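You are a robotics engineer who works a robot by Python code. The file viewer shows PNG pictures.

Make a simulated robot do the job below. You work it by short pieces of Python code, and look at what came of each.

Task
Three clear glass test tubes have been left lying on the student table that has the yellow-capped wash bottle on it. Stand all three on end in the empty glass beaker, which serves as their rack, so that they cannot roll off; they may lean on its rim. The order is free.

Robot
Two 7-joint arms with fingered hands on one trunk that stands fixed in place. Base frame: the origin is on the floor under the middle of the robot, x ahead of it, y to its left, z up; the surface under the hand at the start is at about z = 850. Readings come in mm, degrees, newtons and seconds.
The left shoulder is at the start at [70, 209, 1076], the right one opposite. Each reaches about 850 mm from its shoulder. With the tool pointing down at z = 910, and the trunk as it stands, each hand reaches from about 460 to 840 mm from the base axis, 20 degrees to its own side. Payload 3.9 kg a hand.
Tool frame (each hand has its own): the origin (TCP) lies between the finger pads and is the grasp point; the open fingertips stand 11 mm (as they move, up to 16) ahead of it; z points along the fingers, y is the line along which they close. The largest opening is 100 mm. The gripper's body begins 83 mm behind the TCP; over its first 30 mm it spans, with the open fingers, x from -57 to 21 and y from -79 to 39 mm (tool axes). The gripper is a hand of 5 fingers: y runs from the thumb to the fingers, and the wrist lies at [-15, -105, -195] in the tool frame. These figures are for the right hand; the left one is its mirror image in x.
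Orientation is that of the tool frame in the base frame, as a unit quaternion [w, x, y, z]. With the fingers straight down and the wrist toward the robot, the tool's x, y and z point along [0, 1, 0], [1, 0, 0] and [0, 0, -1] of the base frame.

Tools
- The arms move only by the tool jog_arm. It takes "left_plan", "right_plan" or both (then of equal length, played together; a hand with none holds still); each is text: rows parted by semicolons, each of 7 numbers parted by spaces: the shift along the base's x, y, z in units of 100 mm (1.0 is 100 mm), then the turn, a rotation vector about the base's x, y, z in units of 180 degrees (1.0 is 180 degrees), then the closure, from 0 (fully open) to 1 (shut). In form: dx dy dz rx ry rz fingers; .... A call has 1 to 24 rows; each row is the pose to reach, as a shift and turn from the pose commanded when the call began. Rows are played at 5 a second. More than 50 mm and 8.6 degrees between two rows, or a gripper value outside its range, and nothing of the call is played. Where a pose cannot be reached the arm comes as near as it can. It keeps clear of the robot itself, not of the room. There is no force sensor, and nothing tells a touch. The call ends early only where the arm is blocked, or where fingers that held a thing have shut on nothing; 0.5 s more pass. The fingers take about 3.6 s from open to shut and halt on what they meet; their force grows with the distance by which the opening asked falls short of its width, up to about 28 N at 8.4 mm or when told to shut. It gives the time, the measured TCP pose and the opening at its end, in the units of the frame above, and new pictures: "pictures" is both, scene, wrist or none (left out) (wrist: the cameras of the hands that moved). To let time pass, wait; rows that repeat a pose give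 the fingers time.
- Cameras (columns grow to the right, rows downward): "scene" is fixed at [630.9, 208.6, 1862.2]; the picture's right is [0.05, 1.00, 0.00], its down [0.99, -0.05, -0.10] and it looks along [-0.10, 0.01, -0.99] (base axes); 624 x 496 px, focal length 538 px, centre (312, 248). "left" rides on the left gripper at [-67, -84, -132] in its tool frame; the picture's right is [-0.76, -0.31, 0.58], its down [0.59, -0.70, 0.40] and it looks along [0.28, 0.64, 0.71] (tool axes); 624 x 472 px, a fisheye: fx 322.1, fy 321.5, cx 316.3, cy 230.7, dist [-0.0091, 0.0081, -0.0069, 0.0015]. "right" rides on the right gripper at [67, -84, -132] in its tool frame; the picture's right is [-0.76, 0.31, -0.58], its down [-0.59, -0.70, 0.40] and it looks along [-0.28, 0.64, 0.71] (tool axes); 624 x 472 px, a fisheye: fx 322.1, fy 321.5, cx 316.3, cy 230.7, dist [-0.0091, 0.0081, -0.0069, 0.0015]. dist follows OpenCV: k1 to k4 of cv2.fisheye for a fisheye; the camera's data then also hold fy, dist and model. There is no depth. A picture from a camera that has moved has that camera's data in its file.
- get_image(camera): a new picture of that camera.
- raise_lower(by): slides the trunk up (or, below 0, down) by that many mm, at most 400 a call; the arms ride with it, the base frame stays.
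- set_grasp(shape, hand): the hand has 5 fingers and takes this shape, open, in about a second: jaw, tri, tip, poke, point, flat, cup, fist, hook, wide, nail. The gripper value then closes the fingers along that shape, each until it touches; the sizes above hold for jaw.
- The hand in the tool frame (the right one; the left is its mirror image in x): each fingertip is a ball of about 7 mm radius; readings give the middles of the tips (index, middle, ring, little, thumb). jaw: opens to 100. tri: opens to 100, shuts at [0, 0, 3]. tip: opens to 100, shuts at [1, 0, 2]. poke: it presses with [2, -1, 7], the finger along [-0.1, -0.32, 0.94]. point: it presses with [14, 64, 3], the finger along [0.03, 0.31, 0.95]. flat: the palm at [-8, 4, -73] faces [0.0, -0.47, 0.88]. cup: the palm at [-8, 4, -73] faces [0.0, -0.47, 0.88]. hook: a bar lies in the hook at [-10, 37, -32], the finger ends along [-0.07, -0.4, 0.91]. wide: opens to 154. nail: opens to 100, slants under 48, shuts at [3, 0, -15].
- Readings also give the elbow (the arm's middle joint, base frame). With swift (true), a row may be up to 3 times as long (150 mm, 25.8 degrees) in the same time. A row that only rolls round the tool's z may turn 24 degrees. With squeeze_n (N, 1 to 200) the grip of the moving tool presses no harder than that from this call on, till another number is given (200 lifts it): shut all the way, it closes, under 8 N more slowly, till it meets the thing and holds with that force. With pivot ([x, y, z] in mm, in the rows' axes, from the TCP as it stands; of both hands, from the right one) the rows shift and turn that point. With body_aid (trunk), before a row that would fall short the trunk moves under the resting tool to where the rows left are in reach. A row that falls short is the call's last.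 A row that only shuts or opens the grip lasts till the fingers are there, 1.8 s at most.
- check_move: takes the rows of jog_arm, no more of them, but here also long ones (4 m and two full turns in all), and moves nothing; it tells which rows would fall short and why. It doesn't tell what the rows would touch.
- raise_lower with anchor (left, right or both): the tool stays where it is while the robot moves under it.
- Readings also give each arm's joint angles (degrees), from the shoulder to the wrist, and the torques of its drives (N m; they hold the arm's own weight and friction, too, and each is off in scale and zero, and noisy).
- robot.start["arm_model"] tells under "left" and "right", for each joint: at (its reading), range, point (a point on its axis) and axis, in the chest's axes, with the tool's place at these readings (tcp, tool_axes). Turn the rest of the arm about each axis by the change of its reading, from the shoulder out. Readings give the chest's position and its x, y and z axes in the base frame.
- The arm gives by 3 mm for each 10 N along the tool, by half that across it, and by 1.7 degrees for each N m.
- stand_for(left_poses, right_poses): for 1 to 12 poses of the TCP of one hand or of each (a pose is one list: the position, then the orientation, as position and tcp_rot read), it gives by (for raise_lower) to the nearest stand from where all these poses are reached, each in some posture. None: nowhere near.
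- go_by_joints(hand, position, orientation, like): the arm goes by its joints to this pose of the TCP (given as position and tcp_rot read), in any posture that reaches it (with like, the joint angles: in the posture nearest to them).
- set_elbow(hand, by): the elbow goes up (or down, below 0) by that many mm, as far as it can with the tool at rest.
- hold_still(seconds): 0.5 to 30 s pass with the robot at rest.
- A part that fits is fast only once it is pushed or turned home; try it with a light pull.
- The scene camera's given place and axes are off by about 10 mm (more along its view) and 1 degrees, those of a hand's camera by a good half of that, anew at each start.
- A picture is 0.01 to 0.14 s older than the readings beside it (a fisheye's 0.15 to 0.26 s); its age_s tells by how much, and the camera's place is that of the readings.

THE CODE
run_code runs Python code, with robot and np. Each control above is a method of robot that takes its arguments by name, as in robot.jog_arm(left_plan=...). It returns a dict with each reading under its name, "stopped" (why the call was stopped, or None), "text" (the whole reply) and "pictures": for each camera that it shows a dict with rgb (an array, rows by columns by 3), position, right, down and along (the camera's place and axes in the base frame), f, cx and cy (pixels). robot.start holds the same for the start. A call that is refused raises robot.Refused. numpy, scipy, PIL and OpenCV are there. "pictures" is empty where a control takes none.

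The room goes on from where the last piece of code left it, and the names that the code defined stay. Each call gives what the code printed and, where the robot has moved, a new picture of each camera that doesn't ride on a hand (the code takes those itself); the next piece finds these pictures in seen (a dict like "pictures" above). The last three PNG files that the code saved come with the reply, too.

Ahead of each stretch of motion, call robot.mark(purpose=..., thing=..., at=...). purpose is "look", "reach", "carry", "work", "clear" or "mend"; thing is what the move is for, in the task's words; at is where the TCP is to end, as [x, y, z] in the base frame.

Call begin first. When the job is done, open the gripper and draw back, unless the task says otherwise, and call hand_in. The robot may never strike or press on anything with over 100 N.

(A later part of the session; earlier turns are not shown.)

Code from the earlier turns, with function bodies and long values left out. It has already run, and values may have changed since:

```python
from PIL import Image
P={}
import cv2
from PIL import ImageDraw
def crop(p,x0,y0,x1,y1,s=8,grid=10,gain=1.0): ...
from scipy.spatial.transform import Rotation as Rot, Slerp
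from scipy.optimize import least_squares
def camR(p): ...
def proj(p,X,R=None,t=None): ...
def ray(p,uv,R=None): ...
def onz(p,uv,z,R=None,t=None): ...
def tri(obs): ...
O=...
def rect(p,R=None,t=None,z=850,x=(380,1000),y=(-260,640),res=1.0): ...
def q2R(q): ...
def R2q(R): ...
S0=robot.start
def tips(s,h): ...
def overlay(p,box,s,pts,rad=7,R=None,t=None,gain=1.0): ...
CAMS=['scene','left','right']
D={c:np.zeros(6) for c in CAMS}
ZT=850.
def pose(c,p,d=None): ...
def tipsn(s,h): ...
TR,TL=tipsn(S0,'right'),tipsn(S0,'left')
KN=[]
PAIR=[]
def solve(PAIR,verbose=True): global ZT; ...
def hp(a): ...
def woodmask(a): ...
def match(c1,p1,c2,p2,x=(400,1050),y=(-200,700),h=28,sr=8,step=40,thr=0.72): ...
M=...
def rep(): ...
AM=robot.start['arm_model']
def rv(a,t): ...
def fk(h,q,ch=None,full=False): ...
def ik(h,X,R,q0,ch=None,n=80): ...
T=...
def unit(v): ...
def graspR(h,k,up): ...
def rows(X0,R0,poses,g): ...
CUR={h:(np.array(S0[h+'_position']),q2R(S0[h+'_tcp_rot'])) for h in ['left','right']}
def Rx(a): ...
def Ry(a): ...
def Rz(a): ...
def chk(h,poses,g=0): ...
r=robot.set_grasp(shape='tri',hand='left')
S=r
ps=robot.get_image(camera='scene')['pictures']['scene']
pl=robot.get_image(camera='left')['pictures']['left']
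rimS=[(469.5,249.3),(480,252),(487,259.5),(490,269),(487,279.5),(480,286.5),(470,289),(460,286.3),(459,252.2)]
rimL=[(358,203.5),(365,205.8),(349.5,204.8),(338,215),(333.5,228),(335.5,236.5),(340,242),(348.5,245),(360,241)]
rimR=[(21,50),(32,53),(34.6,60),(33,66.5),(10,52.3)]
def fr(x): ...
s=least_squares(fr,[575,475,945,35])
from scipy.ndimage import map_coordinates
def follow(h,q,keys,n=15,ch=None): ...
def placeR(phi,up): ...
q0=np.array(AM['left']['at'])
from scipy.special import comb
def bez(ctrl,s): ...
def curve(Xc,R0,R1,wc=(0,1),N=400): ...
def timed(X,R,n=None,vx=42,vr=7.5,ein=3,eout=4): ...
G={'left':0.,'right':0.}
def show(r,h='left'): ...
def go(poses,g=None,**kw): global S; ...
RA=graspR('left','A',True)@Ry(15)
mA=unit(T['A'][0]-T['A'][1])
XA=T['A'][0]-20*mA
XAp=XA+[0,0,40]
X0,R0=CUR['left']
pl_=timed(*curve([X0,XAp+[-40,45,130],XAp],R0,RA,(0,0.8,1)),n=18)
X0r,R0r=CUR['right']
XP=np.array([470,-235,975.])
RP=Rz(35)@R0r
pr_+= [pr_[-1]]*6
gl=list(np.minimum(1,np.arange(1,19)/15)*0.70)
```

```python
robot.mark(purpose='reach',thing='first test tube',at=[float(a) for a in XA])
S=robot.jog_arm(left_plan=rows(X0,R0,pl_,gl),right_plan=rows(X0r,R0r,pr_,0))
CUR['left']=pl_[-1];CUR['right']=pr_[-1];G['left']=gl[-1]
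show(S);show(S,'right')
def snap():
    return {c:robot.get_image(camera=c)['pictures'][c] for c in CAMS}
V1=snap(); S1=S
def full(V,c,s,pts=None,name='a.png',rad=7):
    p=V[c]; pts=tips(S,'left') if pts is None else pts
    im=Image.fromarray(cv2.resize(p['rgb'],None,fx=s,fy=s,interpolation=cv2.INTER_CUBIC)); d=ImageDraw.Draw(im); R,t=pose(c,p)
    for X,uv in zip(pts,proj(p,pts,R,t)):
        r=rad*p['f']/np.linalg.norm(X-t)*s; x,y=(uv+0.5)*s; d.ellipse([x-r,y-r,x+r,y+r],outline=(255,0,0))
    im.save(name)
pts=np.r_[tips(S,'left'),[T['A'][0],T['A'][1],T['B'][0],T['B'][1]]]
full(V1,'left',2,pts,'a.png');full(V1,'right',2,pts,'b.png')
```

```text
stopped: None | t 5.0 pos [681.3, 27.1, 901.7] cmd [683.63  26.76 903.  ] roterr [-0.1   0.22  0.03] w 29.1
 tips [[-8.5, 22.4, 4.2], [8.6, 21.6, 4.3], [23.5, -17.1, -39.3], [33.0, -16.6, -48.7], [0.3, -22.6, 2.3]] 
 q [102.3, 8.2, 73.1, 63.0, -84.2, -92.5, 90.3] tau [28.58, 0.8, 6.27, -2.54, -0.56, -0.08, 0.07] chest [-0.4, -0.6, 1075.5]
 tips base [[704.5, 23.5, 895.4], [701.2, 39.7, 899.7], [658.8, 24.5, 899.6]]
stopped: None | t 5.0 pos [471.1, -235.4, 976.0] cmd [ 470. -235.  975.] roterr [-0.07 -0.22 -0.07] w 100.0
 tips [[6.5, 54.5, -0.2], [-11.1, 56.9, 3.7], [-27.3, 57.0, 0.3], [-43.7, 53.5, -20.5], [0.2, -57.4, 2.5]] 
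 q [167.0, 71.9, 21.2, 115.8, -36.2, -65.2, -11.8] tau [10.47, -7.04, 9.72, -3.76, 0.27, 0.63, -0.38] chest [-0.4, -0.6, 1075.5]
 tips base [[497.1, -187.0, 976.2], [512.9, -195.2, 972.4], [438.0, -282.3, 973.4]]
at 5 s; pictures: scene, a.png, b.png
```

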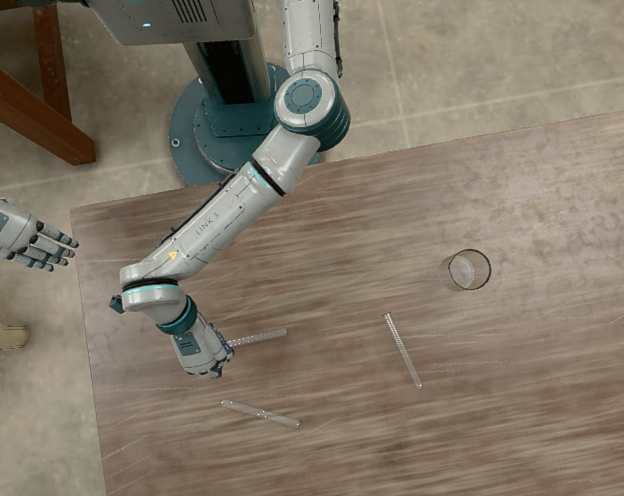

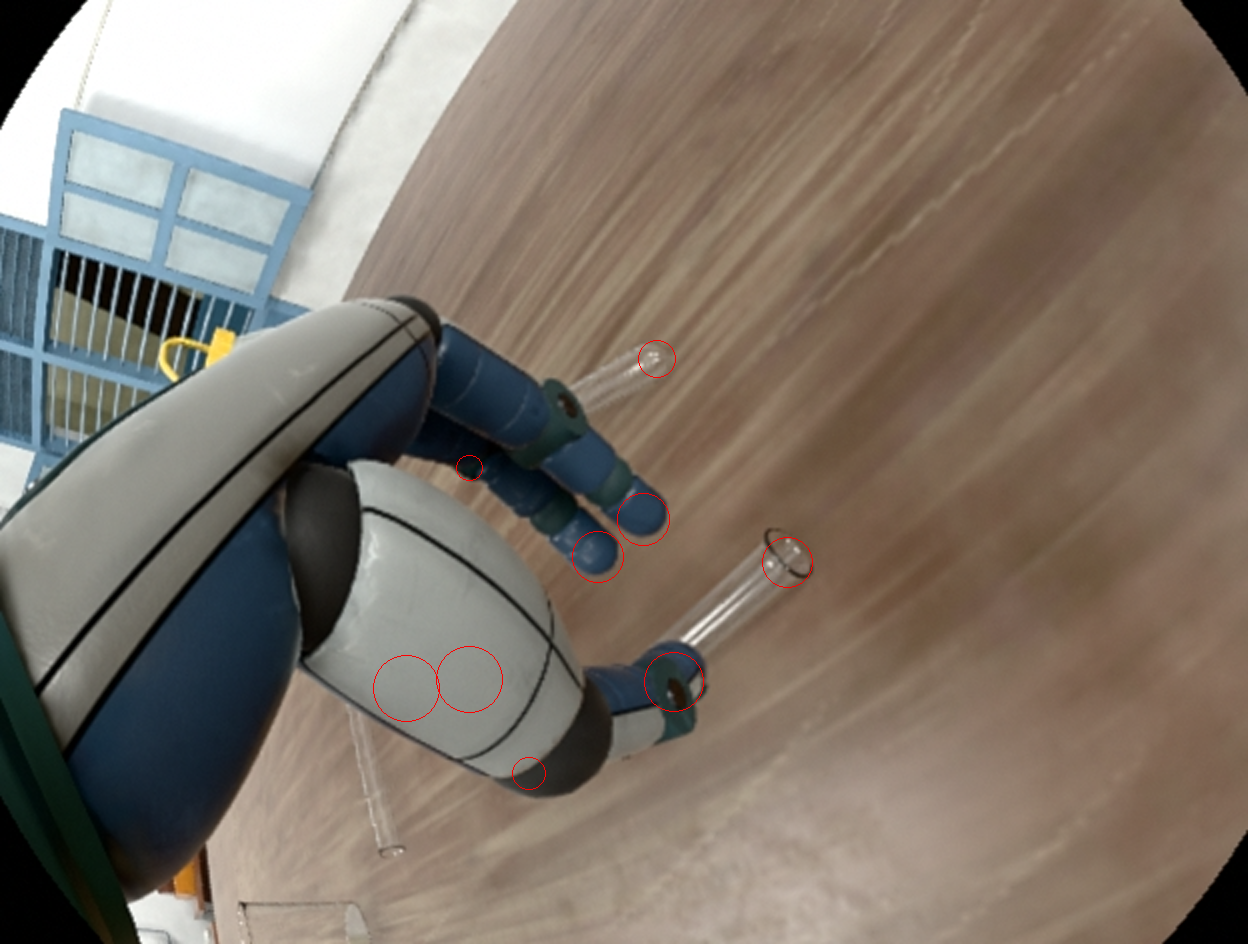

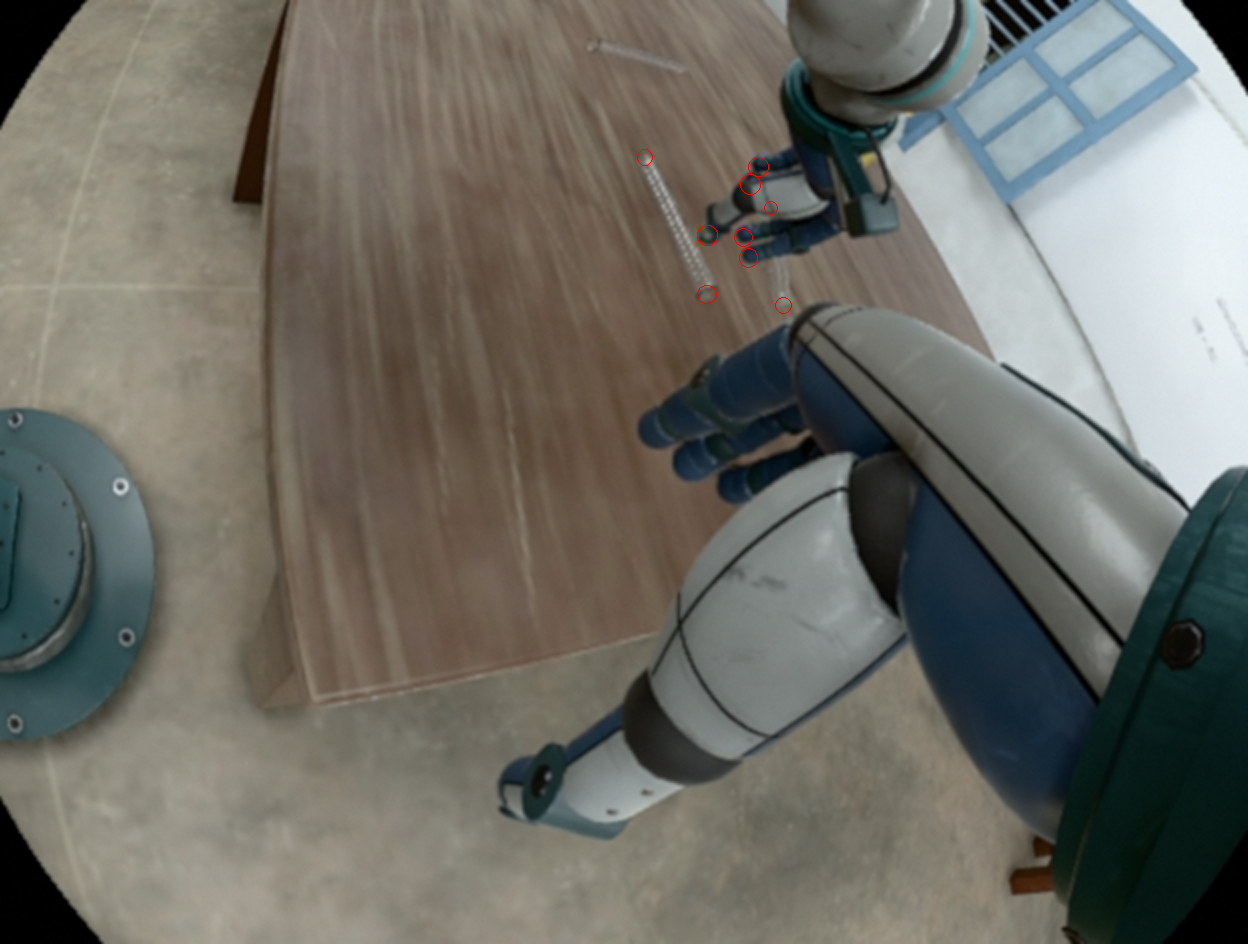

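```python
crop(V1['left'],275,225,425,375,7,gain=1.3).save('a.png')
crop(V1['right'],310,65,410,165,10,gain=1.5).save('b.png')
M1=[match('scene',P['scene'],'left',V1['left'],x=(500,900),y=(-200,150),step=25,thr=0.65),match('right',P['right'],'left',V1['left'],x=(500,900),y=(-200,150),step=25,thr=0.65),
    match('scene',P['scene'],'right',V1['right'],x=(400,800),y=(-200,300),step=30),match('right',P['right'],'right',V1['right'],x=(400,800),y=(-200,300),step=30)]
print([len(m) for m in M1])
solve(PAIR+sum(M,[])+sum(M1,[])); rep()
print(fk('left',S['left_joint angles'],np.array(S['chest position']))[0],fk('right',S['right_joint angles'],np.array(S['chest position']))[0])
```

```text
[36, 42, 86, 71]
{'scene': array([ 1.78,  1.82,  3.05,  0.9 , -0.38,  0.46]), 'left': array([-1.08,  2.23, 11.76, -0.01,  0.44,  0.39]), 'right': array([ 4.4 ,  2.19, -0.59,  0.27,  0.02,  0.37])} 850.622210960963 sd [0.88 1.1  0.59 0.07 0.05 0.03 0.36 0.31 0.43 0.03 0.02 0.02 0.32 0.3  0.46 0.02 0.02 0.02 0.47] rms 1.0612258133922714 1477
KN [ 2.04 -0.37  1.59 -0.15  1.5  -0.32  3.86  0.08 -0.72 -3.28 -0.12 -3.49 -1.01 -3.31 -1.89 -1.66 -0.9   0.75 -0.44  0.11 -0.27  0.58 -1.55  0.64  0.39  0.6
  0.07  0.84 -0.3   0.89  0.    1.15  0.23  0.46]
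Am [687.28   7.96 859.3 ] [0.18 0.17 0.15] [array([687.15,   7.74]), array([687.73,   7.87]), array([687.76,   7.73])]
Ab [664.43 154.21 857.79] [0.28 0.44 0.7 ] [array([664.59, 154.46]), array([664.44, 154.34]), array([663.26, 153.98])]
Bm [831.16 167.2  860.87] [0.67 1.08 0.84] [array([831.26, 167.68]), array([834.17, 167.93]), array([832.52, 166.36])]
Bb [785.21  26.6  855.83] [0.58 0.99 0.52] [array([785.35,  26.97]), array([782.4 ,  27.04]), array([783.02,  27.63])]
Cm [643.62 338.43 858.38] [0.31 0.42 0.48] [array([643.31, 338.44]), array([643.48, 337.74]), array([643.93, 338.72])]
Cb [782.88 390.71 860.4 ] [0.94 0.71 1.44] [array([782.61, 390.22]), array([784.12, 391.4 ]), array([785.37, 392.55])]
spout [568.32 440.18 942.59] [1.07 1.54 0.54] [array([563.61, 461.21]), array([579.44, 540.29]), array([623.61, 473.63])]
base [575.15 477.31 848.51] [0.84 0.94 1.03] [array([576.54, 474.42]), array([573.76, 468.26]), array([568.73, 472.62])]
[681.54  25.99 900.76] [ 470.84 -236.52  974.63]
at 5 s; pictures: a.png, b.png
```

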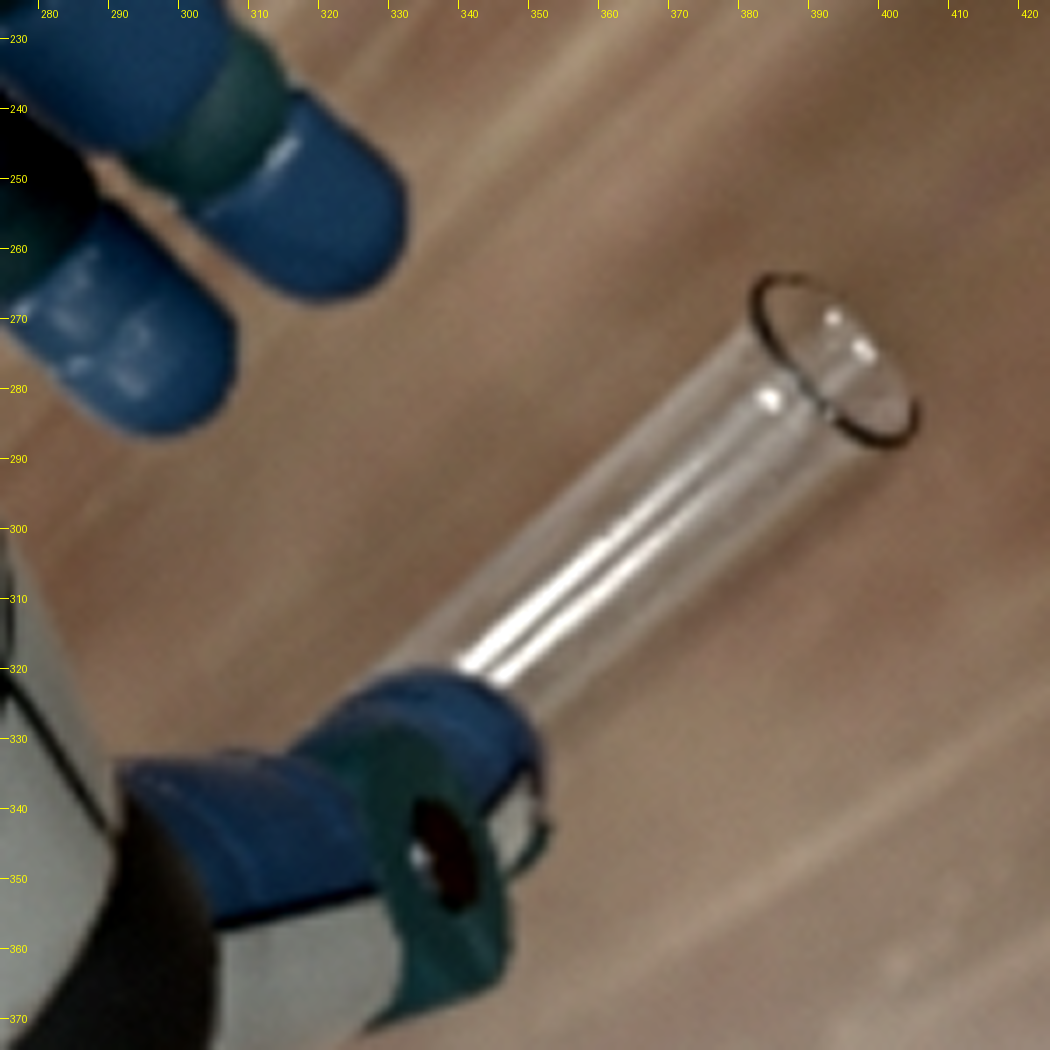

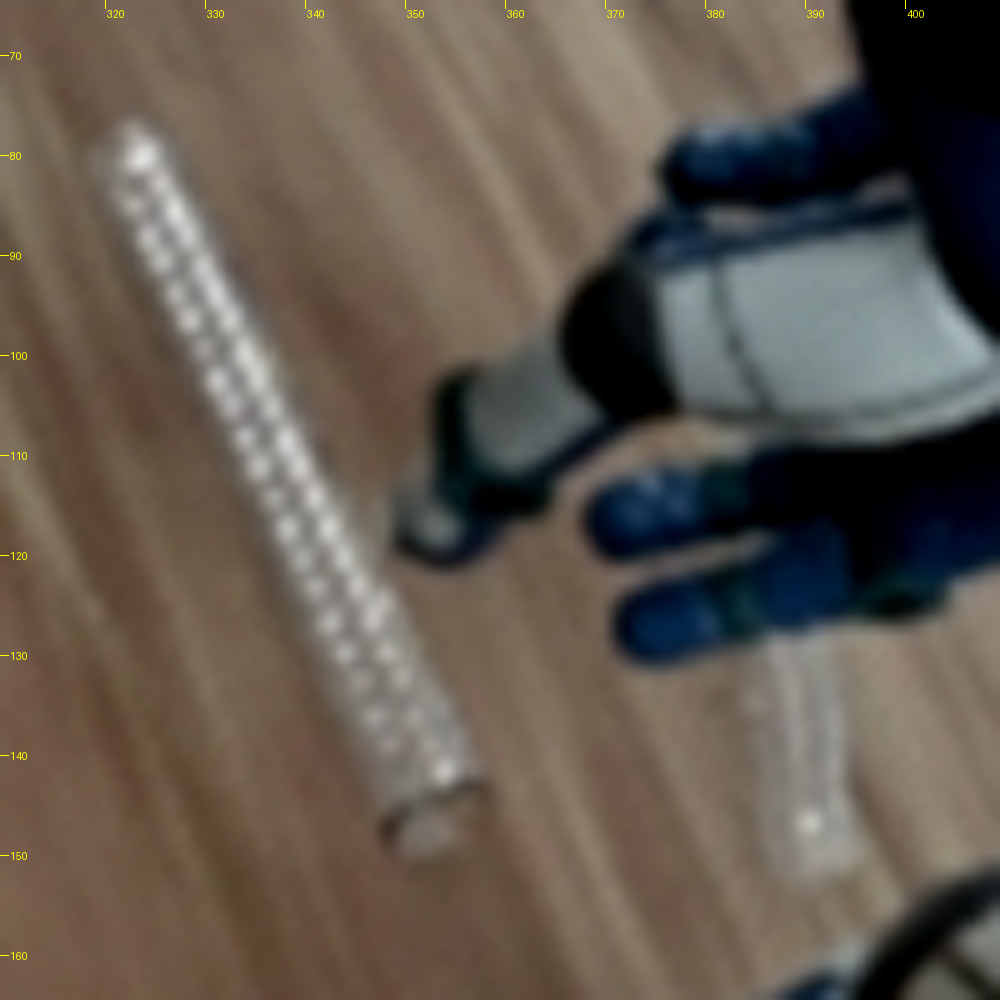

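```python
VD={}  # per-view correction of the hand pose (base frame shift, rot deg about camera)
def pose(c,p,d=None,v=None):
    d=D[c] if d is None else d; v=VD.get(id(p),np.zeros(6)) if v is None else v
    R0=Rot.from_rotvec(np.radians(v[3:])).as_matrix()@camR(p)
    return R0@Rot.from_rotvec(np.radians(d[3:])).as_matrix(), np.array(p['position'])+v[:3]+R0@d[:3]
def hc(p,X,v=None):
    v=VD.get(id(p),np.zeros(6)) if v is None else v; t=np.array(p['position'])
    return (X-t)@Rot.from_rotvec(np.radians(v[3:])).as_matrix().T+t+v[:3]
KN2=[(c,p,X,uv,s,P['right'] if any(np.allclose(X,a) for a in TR) else P['left']) for c,p,X,uv,s in KN]
t1=tips(S1,'left')
for i,uv in zip([0,1,4],[(320.5,255.5),(297,275),(335.5,336.5)]): KN2.append(('left',V1['left'],t1[i],uv,1.6,V1['left']))
for i,uv in zip([0,1,4],[(375.3,126.7),(372.3,116),(354,116.5)]): KN2.append(('right',V1['right'],t1[i],uv,0.8,V1['left']))
PAIR=[a[:7]+(7,) for a in PAIR]
PAIR+=[('scene',P['scene'],O['Am']['scene'],'left',V1['left'],(393.7,276),np.eye(2)/1.2,7.5),('right',V1['right'],(352.7,146),'left',V1['left'],(393.7,276),np.eye(2)/1.5,7.5)]
def solve(PR,wt=0.5):
    global ZT
    I=np.eye(3); grp={}; views={}
    for c1,p1,u1,c2,p2,u2,W,dz in PR:
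        grp.setdefault((id(p1),id(p2)),[]).append((ray(p1,u1,I),ray(p2,u2,I),W*(wt if dz==0 else 1),dz)); views[id(p1)]=(c1,p1);views[id(p2)]=(c2,p2)
    for c,p,X,uv,s,own in KN2: views[id(p)]=(c,p)
    grp={k:[np.array(a) for a in zip(*v)] for k,v in grp.items()}
    hv=[k for k in views if views[k][0]!='scene']
    def f(x):
        d={c:x[6*i:6*i+6] for i,c in enumerate(CAMS)}; z=x[18]; v={k:x[19+6*i:25+6*i] for i,k in enumerate(hv)}
        ps={k:pose(c,p,d[c],v.get(k,np.zeros(6))) for k,(c,p) in views.items()}
        r=[d['scene']/[8,8,15,.8,.8,.8],d['left']/[5,5,7,.5,.5,.5],d['right']/[5,5,7,.5,.5,.5],[(z-850)/10]]
        for c,p,X,uv,s,own in KN2: r.append((proj(p,hc(own,X,v.get(id(own),np.zeros(6))),*ps[id(p)])[0]-uv)/s)
        for k in hv: r.append(v[k]/[.9,.9,.9,.15,.15,.15])
        for (k1,k2),(d1,d2,W,dz) in grp.items():
            R,t=ps[k1]; a=d1@R.T; a=t+a*((z+dz-t[2])/a[:,2])[:,None]
            R,t=ps[k2]; b=d2@R.T; b=t+b*((z+dz-t[2])/b[:,2])[:,None]
            r.append(np.einsum('nij,nj->ni',W,(a-b)[:,:2]).ravel())
        return np.concatenate(r)
    s=least_squares(f,np.concatenate([D[c] for c in CAMS]+[[ZT]]+[VD.get(k,np.zeros(6)) for k in hv]),loss='soft_l1',f_scale=1.0)
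    for i,c in enumerate(CAMS): D[c]=s.x[6*i:6*i+6]
    ZT=s.x[18]
    for i,k in enumerate(hv): VD[k]=s.x[19+6*i:25+6*i]
    C=np.linalg.inv(s.jac.T@s.jac)
    print(D,'ZT',ZT,'sd',np.sqrt(C[18,18]),'rms',np.sqrt(np.mean(s.fun**2))); print('KN',s.fun[19:19+2*len(KN2)]); print([(views[k][0],VD[k]) for k in hv])
solve(PAIR+sum(M,[])+sum(M1,[])); rep()
print('tips',hc(V1['left'],t1)[[0,1,4]],'tcp',hc(V1['left'],np.array(S1['left_position'])))
pz=pose('left',V1['left'])
print('mouth',onz(V1['left'],(393.7,276),ZT+7.5,*pz),'axis',onz(V1['left'],(340,324),ZT+7,*pz))
def width(p,c,u1,u2,X):
    R,t=pose(c,p); return np.arccos(ray(p,u1,R)@ray(p,u2,R))*np.linalg.norm(X-t)
print('lip',width(V1['left'],'left',(382.5,265),(404.7,287),T['A'][0]),'tube',width(V1['left'],'left',(380,272),(397,290.5),T['A'][0]+[0,3,0]))
```

```text
{'scene': array([ 2.71,  3.45,  2.86,  0.93, -0.45,  0.4 ]), 'left': array([-1.33,  0.15, 11.32, -0.2 ,  0.44,  0.41]), 'right': array([ 6.34,  1.9 , -0.55,  0.21, -0.04,  0.33])} ZT 850.9241852822199 sd 1.105699821303405 rms 0.523381588919122
KN [ 0.21 -0.24 -0.15 -0.02 -0.18 -0.18  1.2   0.12 -0.43 -1.61  0.19 -1.94 -0.66 -1.81 -1.74 -0.02 -0.28  0.06  0.19 -0.58  0.41 -0.17 -0.87  0.05  0.24  0.02
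 -0.06  0.28 -0.43  0.34 -0.14  0.57  0.17 -0.07  0.25  0.88  0.48  0.47  0.11  1.25 -1.58  0.54 -1.11  1.11 -0.49 -0.95]
[('left', array([ 0.21, -0.3 , -0.04, -0.  , -0.05, -0.  ])), ('right', array([ 0.68,  0.53, -0.44,  0.01,  0.  ,  0.07])), ('left', array([-0.21,  0.27,  0.6 ,  0.03,  0.06,  0.12])), ('right', array([-0.76, -0.54, -0.06,  0.04,  0.05, -0.12]))]
Am [688.59   7.74 859.85] [0.15 0.2  0.11] [array([688.49,   7.55]), array([689.16,   7.6 ]), array([689.26,   7.32])]
Ab [665.55 153.93 858.33] [0.34 0.41 0.73] [array([665.74, 154.23]), array([665.63, 154.1 ]), array([664.56, 153.57])]
Bm [832.24 167.16 861.15] [0.69 1.1  0.86] [array([832.33, 167.67]), array([835.24, 167.89]), array([833.55, 166.32])]
Bb [786.49  26.51 856.19] [0.56 0.96 0.52] [array([786.64,  26.92]), array([783.76,  26.93]), array([784.35,  27.48])]
Cm [644.49 338.08 858.9 ] [0.27 0.42 0.5 ] [array([644.22, 338.12]), array([644.37, 337.55]), array([644.97, 338.39])]
Cb [783.62 390.54 860.76] [0.96 0.69 1.47] [array([783.38, 390.03]), array([784.85, 391.27]), array([786.17, 392.43])]
spout [569.17 439.7  943.25] [1.11 1.62 0.59] [array([564.4 , 460.71]), array([579.98, 540.14]), array([624.46, 473.39])]
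base [575.83 476.82 849.09] [0.96 0.97 0.99] [array([577.31, 473.92]), array([574.41, 468.09]), array([569.6 , 472.33])]
tips [[703.96  24.01 895.92]
 [700.61  40.23 900.24]
 [658.28  24.9  900.25]] tcp [680.75  27.56 902.28]
mouth [688.88   8.29 858.42] axis [680.71  57.63 857.92]
lip 17.568645840215776 tube 14.235480700251173
at 5 s; pictures: none, as the robot has not moved
```

```python
def toolray(s,h,c,p,uv):
    R,t=pose(c,p); Rt=q2R(s[h+'_tcp_rot']); o=(t-np.array(s[h+'_position']))@Rt; d=ray(p,uv,R)@Rt
    m=np.array([-1,1,1]) if h=='right' else 1
    return o*m,d*m
for n,ul,ur in [('iMCP',(447,95),(153,327)),('mMCP',(465,91),(138.5,337.5)),('rMCP',(477,82),(119,340)),('lMCP',(492,66),(102,340)),('iPIP',(446,119),(166,340)),('mPIP',(468,124),(155,357))]:
    print(n,tri([toolray(S0,'left','scene',P['scene'],ul),toolray(S0,'right','scene',P['scene'],ur)]))
o,d=toolray(S0,'left','scene',P['scene'],(472,94)); print('ring PIP',[o+d*(z-o[2])/d[2] for z in (-40,-30,-20)])
o,d=toolray(S0,'left','scene',P['scene'],(484,79)); print('little PIP',[o+d*(z-o[2])/d[2] for z in (-50,-40,-30)])
o,d=toolray(S1,'left','right',V1['right'],(380,81)); print('knuckle',[o+d*(x-o[0])/d[0] for x in (25,35,45)])
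im=crop(V1['right'],340,50,450,145,10,gain=1.0); Image.fromarray((255*(np.array(im)/255.)**0.55).astype(np.uint8)).save('a.png')
overlay(V1['scene'],(160,300,260,390),10,t1,7,*pose('scene',V1['scene'])).save('b.png')
```

```text
iMCP (array([-12.6 ,  29.98, -81.15]), [np.float64(0.3141465428718872), np.float64(0.3141465428719054)])
mMCP (array([  5.85,  34.87, -85.21]), [np.float64(0.29306240163464614), np.float64(0.2930624016346429)])
rMCP (array([ 32.62,  26.11, -66.38]), [np.float64(1.889178261668125), np.float64(1.8891782616681077)])
lMCP (array([ 44.81,  21.11, -86.65]), [np.float64(0.2758001186947232), np.float64(0.275800118694743)])
iPIP (array([-13.16,  47.48, -50.43]), [np.float64(0.991581028665821), np.float64(0.991581028665837)])
mPIP (array([  9.4 ,  61.24, -43.77]), [np.float64(0.051599837435574704), np.float64(0.051599837435611674)])
ring PIP [array([ 31.15,  28.97, -40.  ]), array([ 35.57,  26.32, -30.  ]), array([ 39.99,  23.68, -20.  ])]
little PIP [array([ 47.46,  20.66, -50.  ]), array([ 52.23,  17.83, -40.  ]), array([ 56.99,  15.  , -30.  ])]
knuckle [array([ 25.  , -30.38, -59.56]), array([ 35.  , -14.87, -49.72]), array([ 45.  ,   0.64, -39.88])]
at 5 s; pictures: a.png, b.png
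```

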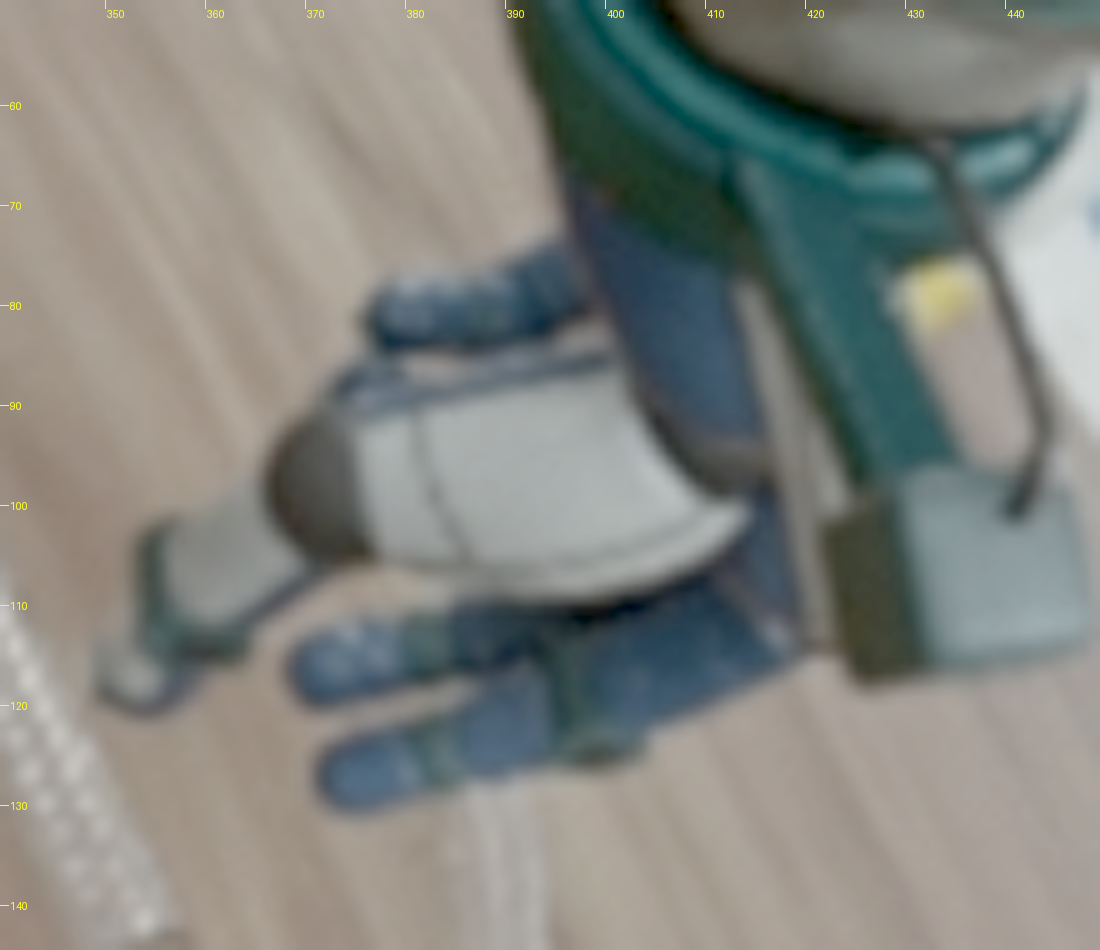

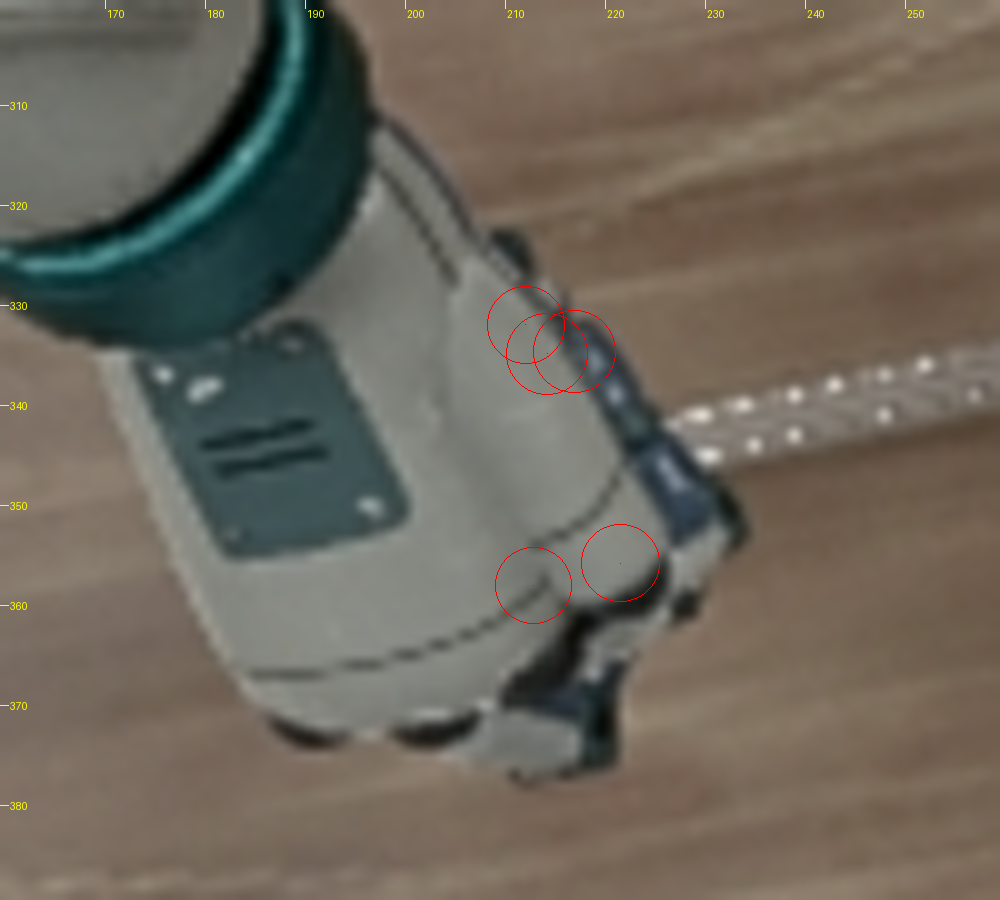

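```python
T={'A':(np.array([688.7,7.9,858.5]),np.array([665.6,154,858.5])),'B':(np.array([832.4,167.4,858.5]),np.array([786.4,26.8,858.5])),'C':(np.array([644.4,338.1,858.5]),np.array([783.6,390.4,858.5]))}
BK=np.array([577.0,475.9]); ZR=945.
def seg(a,b,r,n=5): return [np.r_[np.array(a)+(np.array(b)-np.array(a))*s,r] for s in np.linspace(0,1,n)]
def handS(w=14):
    y=w/2+7; L=[]
    L+=seg((-8.5,y,4),(-12,y+14,-42),7.5,8)+seg((-12,y+14,-42),(-12.6,28,-81),10)
    L+=seg((8.6,y,4),(9.4,y+27,-38),7.5,8)+seg((9.4,y+27,-38),(6,33,-85),10)
    L+=seg((0,-y-1,2.5),(-2,-y-18,-30),9,6)+seg((-2,-y-18,-35),(-8,-35,-90),16)
    L+=seg((26,27,-82),(31,24,-39),9.5)+seg((31,24,-39),(27,0,-33),8.5)+seg((27,0,-33),(23.5,-17,-39),7.5)
    L+=seg((45,20,-87),(46,17,-50),9.5)+seg((46,17,-50),(39,-2,-44),8.5)+seg((39,-2,-44),(33,-17,-49),7.5)
    L+=seg((45,15,-88),(35,-50,-125),15,8)+seg((-8,20,-85),(0,-50,-125),15,8)+seg((18,20,-88),(18,-50,-125),15,8)
    L+=seg((15,-80,-155),(15,-105,-195),45,2)+seg((-67,-84,-132),(-72,-95,-145),20,2)
    return np.array(L)
def clr_beaker(X,R,w=14):
    H=handS(w); p=X+H[:,:3]@R.T; rr=np.linalg.norm(p[:,:2]-BK,axis=1)
    d=np.hypot(rr-34,np.maximum(0,p[:,2]-ZR))-H[:,3]-1.5
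    return d.min(),H[d.argmin(),:3],(p[:,2]-H[:,3]).min()-ZT
def tubeaxis(b,t):
    B=np.r_[BK+b,ZT+2.5+7]; Tt=np.r_[BK+t,ZR]; return B,unit(Tt-B)
def placepose(B,u,phi,Bt,ut):
    # Bt: centre of round bottom in tool frame, ut: bottom->mouth in tool frame; phi azimuth of tool z
    zt=unit(np.array([0,0,1.])-ut*ut[2]); Ft=np.c_[ut,zt,np.cross(ut,zt)]
    hz=np.array([np.cos(np.radians(phi)),np.sin(np.radians(phi)),0]); zw=unit(hz-np.array([0,0,1.])*(hz@u)/u[2]); Fw=np.c_[u,zw,np.cross(u,zw)]
    R=Fw@Ft.T; return B-R@Bt,R
def dirv(a): return np.array([np.cos(np.radians(a)),np.sin(np.radians(a))])
for a in (0,8,15):
    ut=-np.array([np.cos(np.radians(a)),0,np.sin(np.radians(a))]); Bt=np.array([0,0,5])-ut*(143-18)
    for bo in (-10,-21):
        B,u=tubeaxis(dirv(0)*bo,dirv(0)*23)
        print(a,bo,[(phi,round(clr_beaker(*placepose(B,u,phi,Bt,ut),24)[0],1),round(clr_beaker(*placepose(B,u,phi,Bt,ut),24)[2])) for phi in (-120,-90,-70,-45,-20,0,30)])
```

```text
0 -10 [(-120, np.float64(10.8), 47), (-90, np.float64(3.6), 64), (-70, np.float64(1.3), 75), (-45, np.float64(-2.0), 84), (-20, np.float64(-1.6), 91), (0, np.float64(-1.6), 94), (30, np.float64(-1.3), 94)]
0 -21 [(-120, np.float64(9.1), 36), (-90, np.float64(1.3), 59), (-70, np.float64(-0.5), 72), (-45, np.float64(-2.0), 84), (-20, np.float64(-0.3), 92), (0, np.float64(0.4), 95), (30, np.float64(0.9), 96)]
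8 -10 [(-120, np.float64(14.4), 58), (-90, np.float64(9.8), 75), (-70, np.float64(8.6), 83), (-45, np.float64(7.0), 93), (-20, np.float64(7.9), 100), (0, np.float64(8.3), 103), (30, np.float64(8.5), 104)]
8 -21 [(-120, np.float64(9.4), 47), (-90, np.float64(6.9), 69), (-70, np.float64(5.9), 81), (-45, np.float64(6.9), 93), (-20, np.float64(9.0), 102), (0, np.float64(10.3), 105), (30, np.float64(9.9), 105)]
15 -10 [(-120, np.float64(14.8), 69), (-90, np.float64(14.9), 82), (-70, np.float64(14.4), 91), (-45, np.float64(14.4), 101), (-20, np.float64(15.1), 109), (0, np.float64(16.6), 112), (30, np.float64(16.7), 112)]
15 -21 [(-120, np.float64(9.8), 57), (-90, np.float64(10.0), 76), (-70, np.float64(9.6), 88), (-45, np.float64(9.2), 101), (-20, np.float64(9.9), 104), (0, np.float64(11.7), 107), (30, np.float64(16.3), 109)]
at 5 s; pictures: none, as the robot has not moved
```

```python
OFF=np.array([-2.3,0.3,-1.2])
RA=graspR('left','A',True)@Rx(3)@Ry(12); mA=unit(T['A'][0]-T['A'][1])
XA=T['A'][0]-18*mA-RA@[0,0,4]; XA[2]=ZT+7.3-(RA@[-8.5,20,4.2])[2]
print(XA,(XA+np.array(S['left_fingertips'])@RA.T)[[0,1,4]])
X0,R0=CUR['left']
go(timed(*curve([X0,XA-OFF],R0,RA),n=5,ein=1,eout=3))
V2=snap();S2=S
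def zoom(V,c,box,s,pts,name,rad=7,gain=1.2): overlay(V[c],box,s,pts,rad,*pose(c,V[c]),gain=gain).save(name)
pts=np.r_[tips(S,'left')[[0,1,4]],[T['A'][0]]]
zoom(V2,'left',(255,215,405,375),6,pts,'a.png'); zoom(V2,'right',(305,70,400,165),10,pts,'b.png')
```

```text
[686.22  24.89 865.14] [[709.17  20.99 858.1 ]
 [705.95  37.43 861.59]
 [663.7   22.11 864.14]]
stopped: None | t 6.5 pos [689.7, 24.2, 866.6] cmd [688.52  24.59 866.34] roterr [ 0.22 -0.23 -0.22] w 29.2
 tips [[-8.5, 22.4, 4.2], [8.6, 21.6, 4.3], [24.0, -17.5, -40.7], [33.0, -16.6, -48.7], [0.3, -22.6, 2.3]] 
 q [98.8, 7.1, 72.1, 58.8, -84.6, -86.9, 87.3] tau [28.78, 0.56, 5.71, -2.62, -0.54, -0.04, 0.03] chest [-0.4, -0.7, 1075.5]
 tips base [[712.7, 20.2, 859.6], [709.5, 36.7, 863.2], [667.2, 21.5, 865.5]]
at 6 s; pictures: scene, a.png, b.png
```

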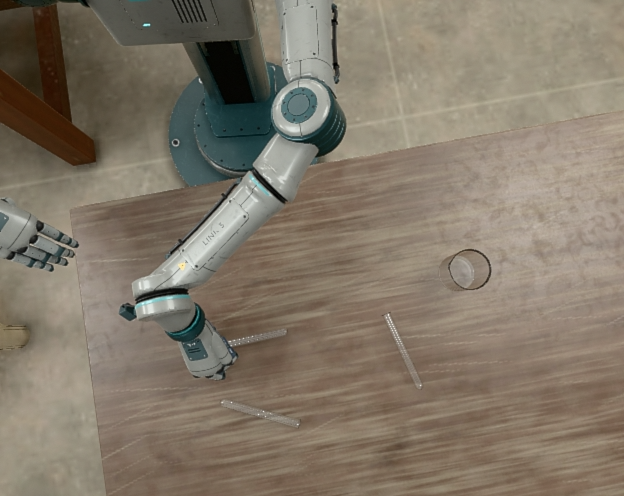

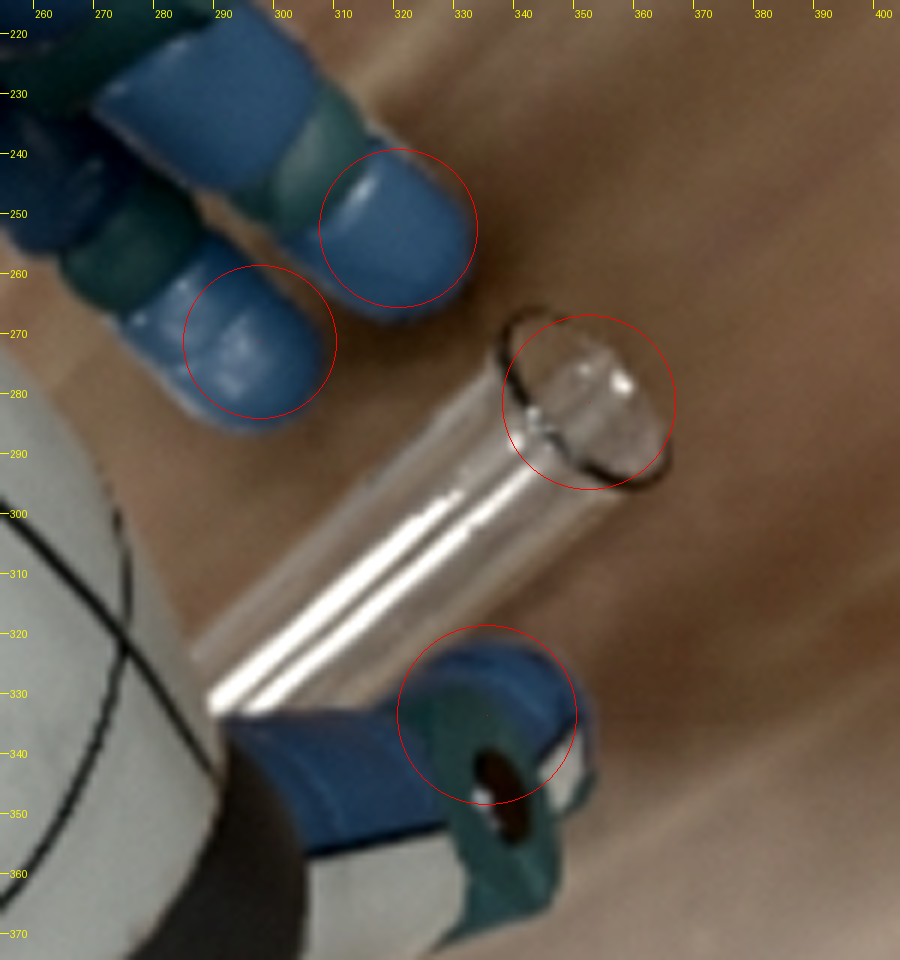

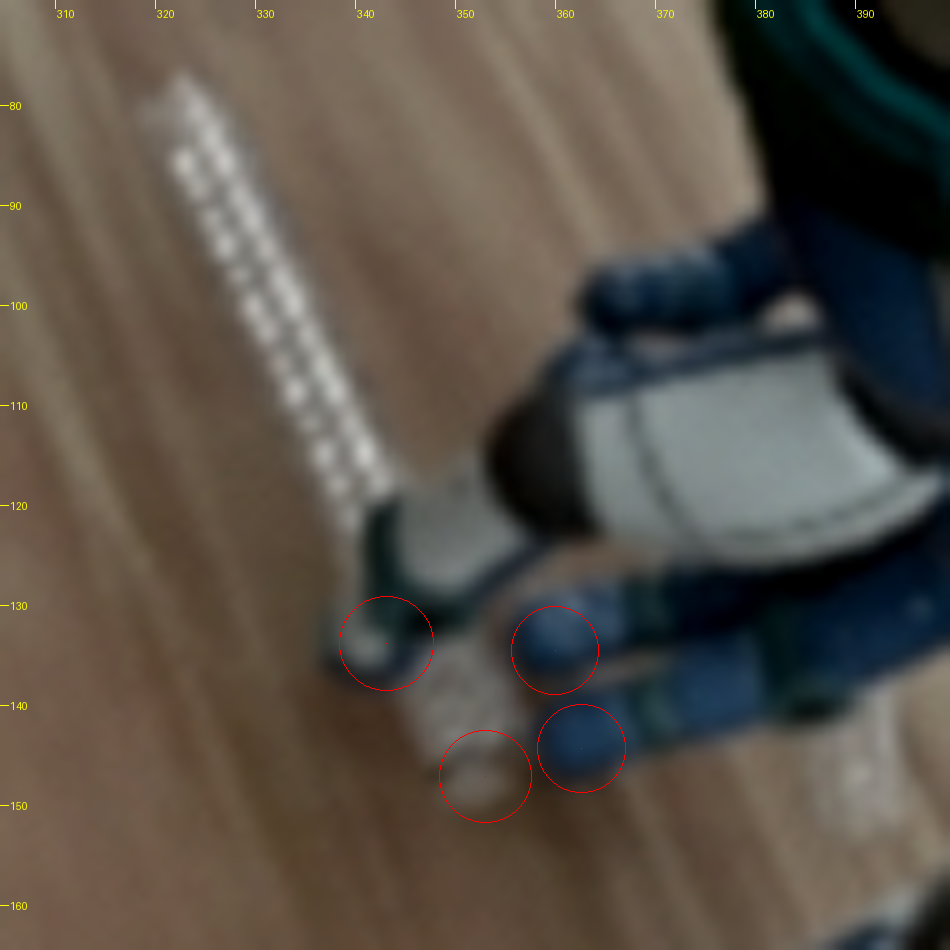

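```python
print(fk('left',S['left_joint angles'],np.array(S['chest position']))[0])
OFF=np.array([-1.,0,-0.2])
RA=graspR('left','A',True)@Rx(-3)@Ry(12)
XA=T['A'][0]-18*mA-RA@[0,0,4]; XA[2]=ZT+7.0-(RA@[-8.5,15,4.2])[2]
print(XA,(XA+np.array([[-8.5,14,4.2],[8.6,14,4.3],[0,-15,2.5]])@RA.T))
X0,R0=CUR['left']
ps=timed(*curve([X0,XA-OFF],R0,RA),n=2,ein=0,eout=0)
go(ps+[ps[-1]],[0.73,0.78,1.0],squeeze_n=8)
V3=snap();S3=S
pts=np.r_[tips(S,'left')[[0,1,4]],[T['A'][0]]]
zoom(V3,'left',(255,215,405,375),6,pts,'a.png'); zoom(V3,'right',(305,70,400,165),10,pts,'b.png')
```

```text
[688.33  23.36 864.61]
[685.82  24.83 863.01] [[701.09  19.71 857.87]
 [698.3   36.22 861.32]
 [671.07  23.02 859.78]]
stopped: None | t 8.8 pos [686.1, 25.0, 864.1] cmd [686.82  24.83 863.21] roterr [-0.02  0.08  0.09] w 11.3
 tips [[-7.9, 13.2, 2.9], [8.8, 11.9, 3.6], [23.0, -18.8, -48.0], [30.6, -18.3, -57.0], [-0.2, -14.3, 3.0]] 
 q [99.5, 9.6, 70.5, 66.2, -91.5, -85.7, 94.9] tau [26.33, 0.36, 6.34, -2.98, -0.43, -0.16, -0.02] chest [-0.7, -0.7, 1075.4]
 tips base [[700.5, 20.1, 860.3], [696.4, 36.1, 863.0], [672.1, 23.2, 860.4]]
at 9 s; pictures: scene, a.png, b.png
```

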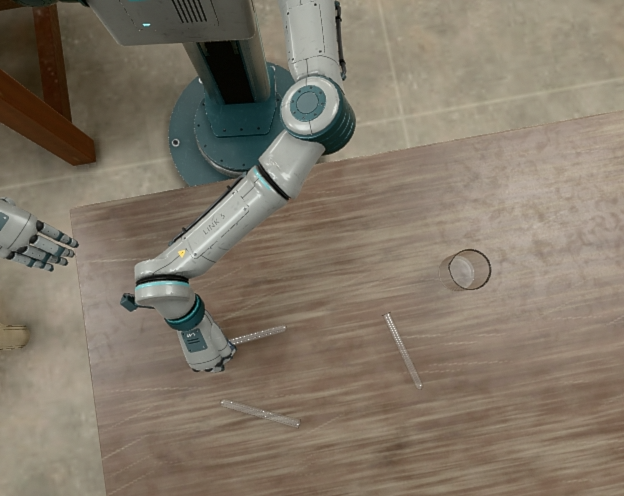

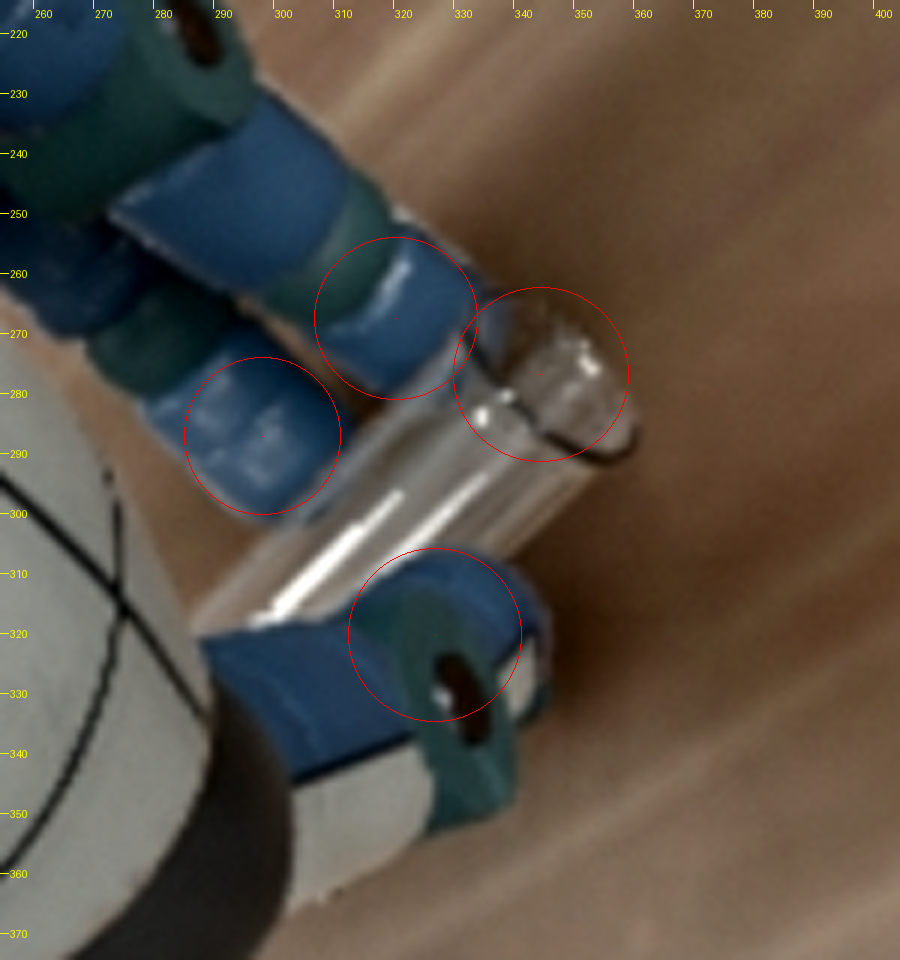

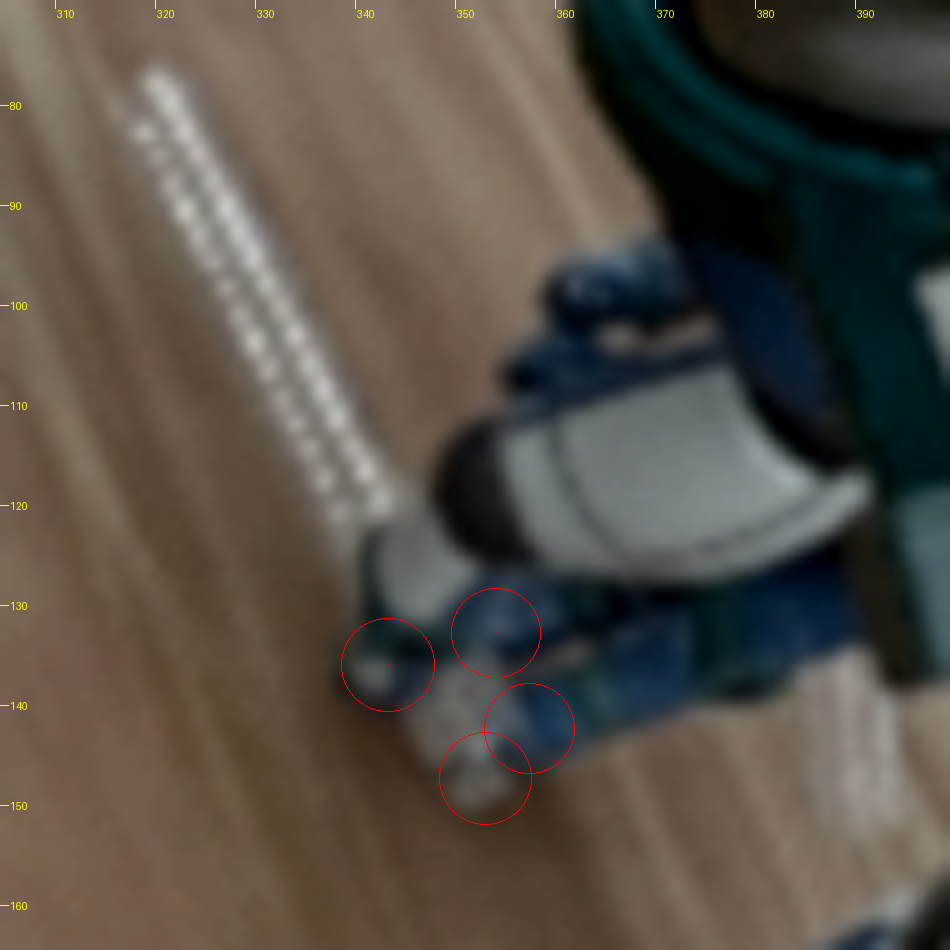

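```python
robot.mark(purpose='carry',thing='first test tube',at=[610,482,972])
X0,R0=CUR['left']
go([(X0+[-0.1*z,0.12*z,z],R0) for z in (4,12,24,40,54,60)])
V4=snap();S4=S
pts=tips(S,'left')[[0,1,4]]
zoom(V4,'left',(215,215,405,425),5,pts,'a.png'); zoom(V4,'right',(305,40,410,150),9,pts,'b.png',gain=1.6); zoom(V4,'scene',(200,305,310,375),9,pts,'c.png',gain=1.6)
```

```text
stopped: None | t 10.4 pos [680.2, 31.7, 923.0] cmd [680.82  32.03 923.21] roterr [-0.02  0.08  0.09] w 11.0
 tips [[-8.0, 12.4, 2.6], [8.8, 11.9, 3.6], [23.1, -19.7, -55.2], [31.9, -16.4, -63.1], [-0.2, -15.9, 3.2]] 
 q [105.2, 12.2, 73.0, 69.3, -85.8, -90.8, 93.8] tau [27.53, 0.46, 6.37, -3.2, -0.52, -0.21, 0.06] chest [-0.5, -0.6, 1075.1]
 tips base [[693.8, 26.5, 919.4], [690.5, 42.8, 921.9], [664.6, 29.7, 919.0]]
at 10 s; pictures: scene, a.png, b.png, c.png
```

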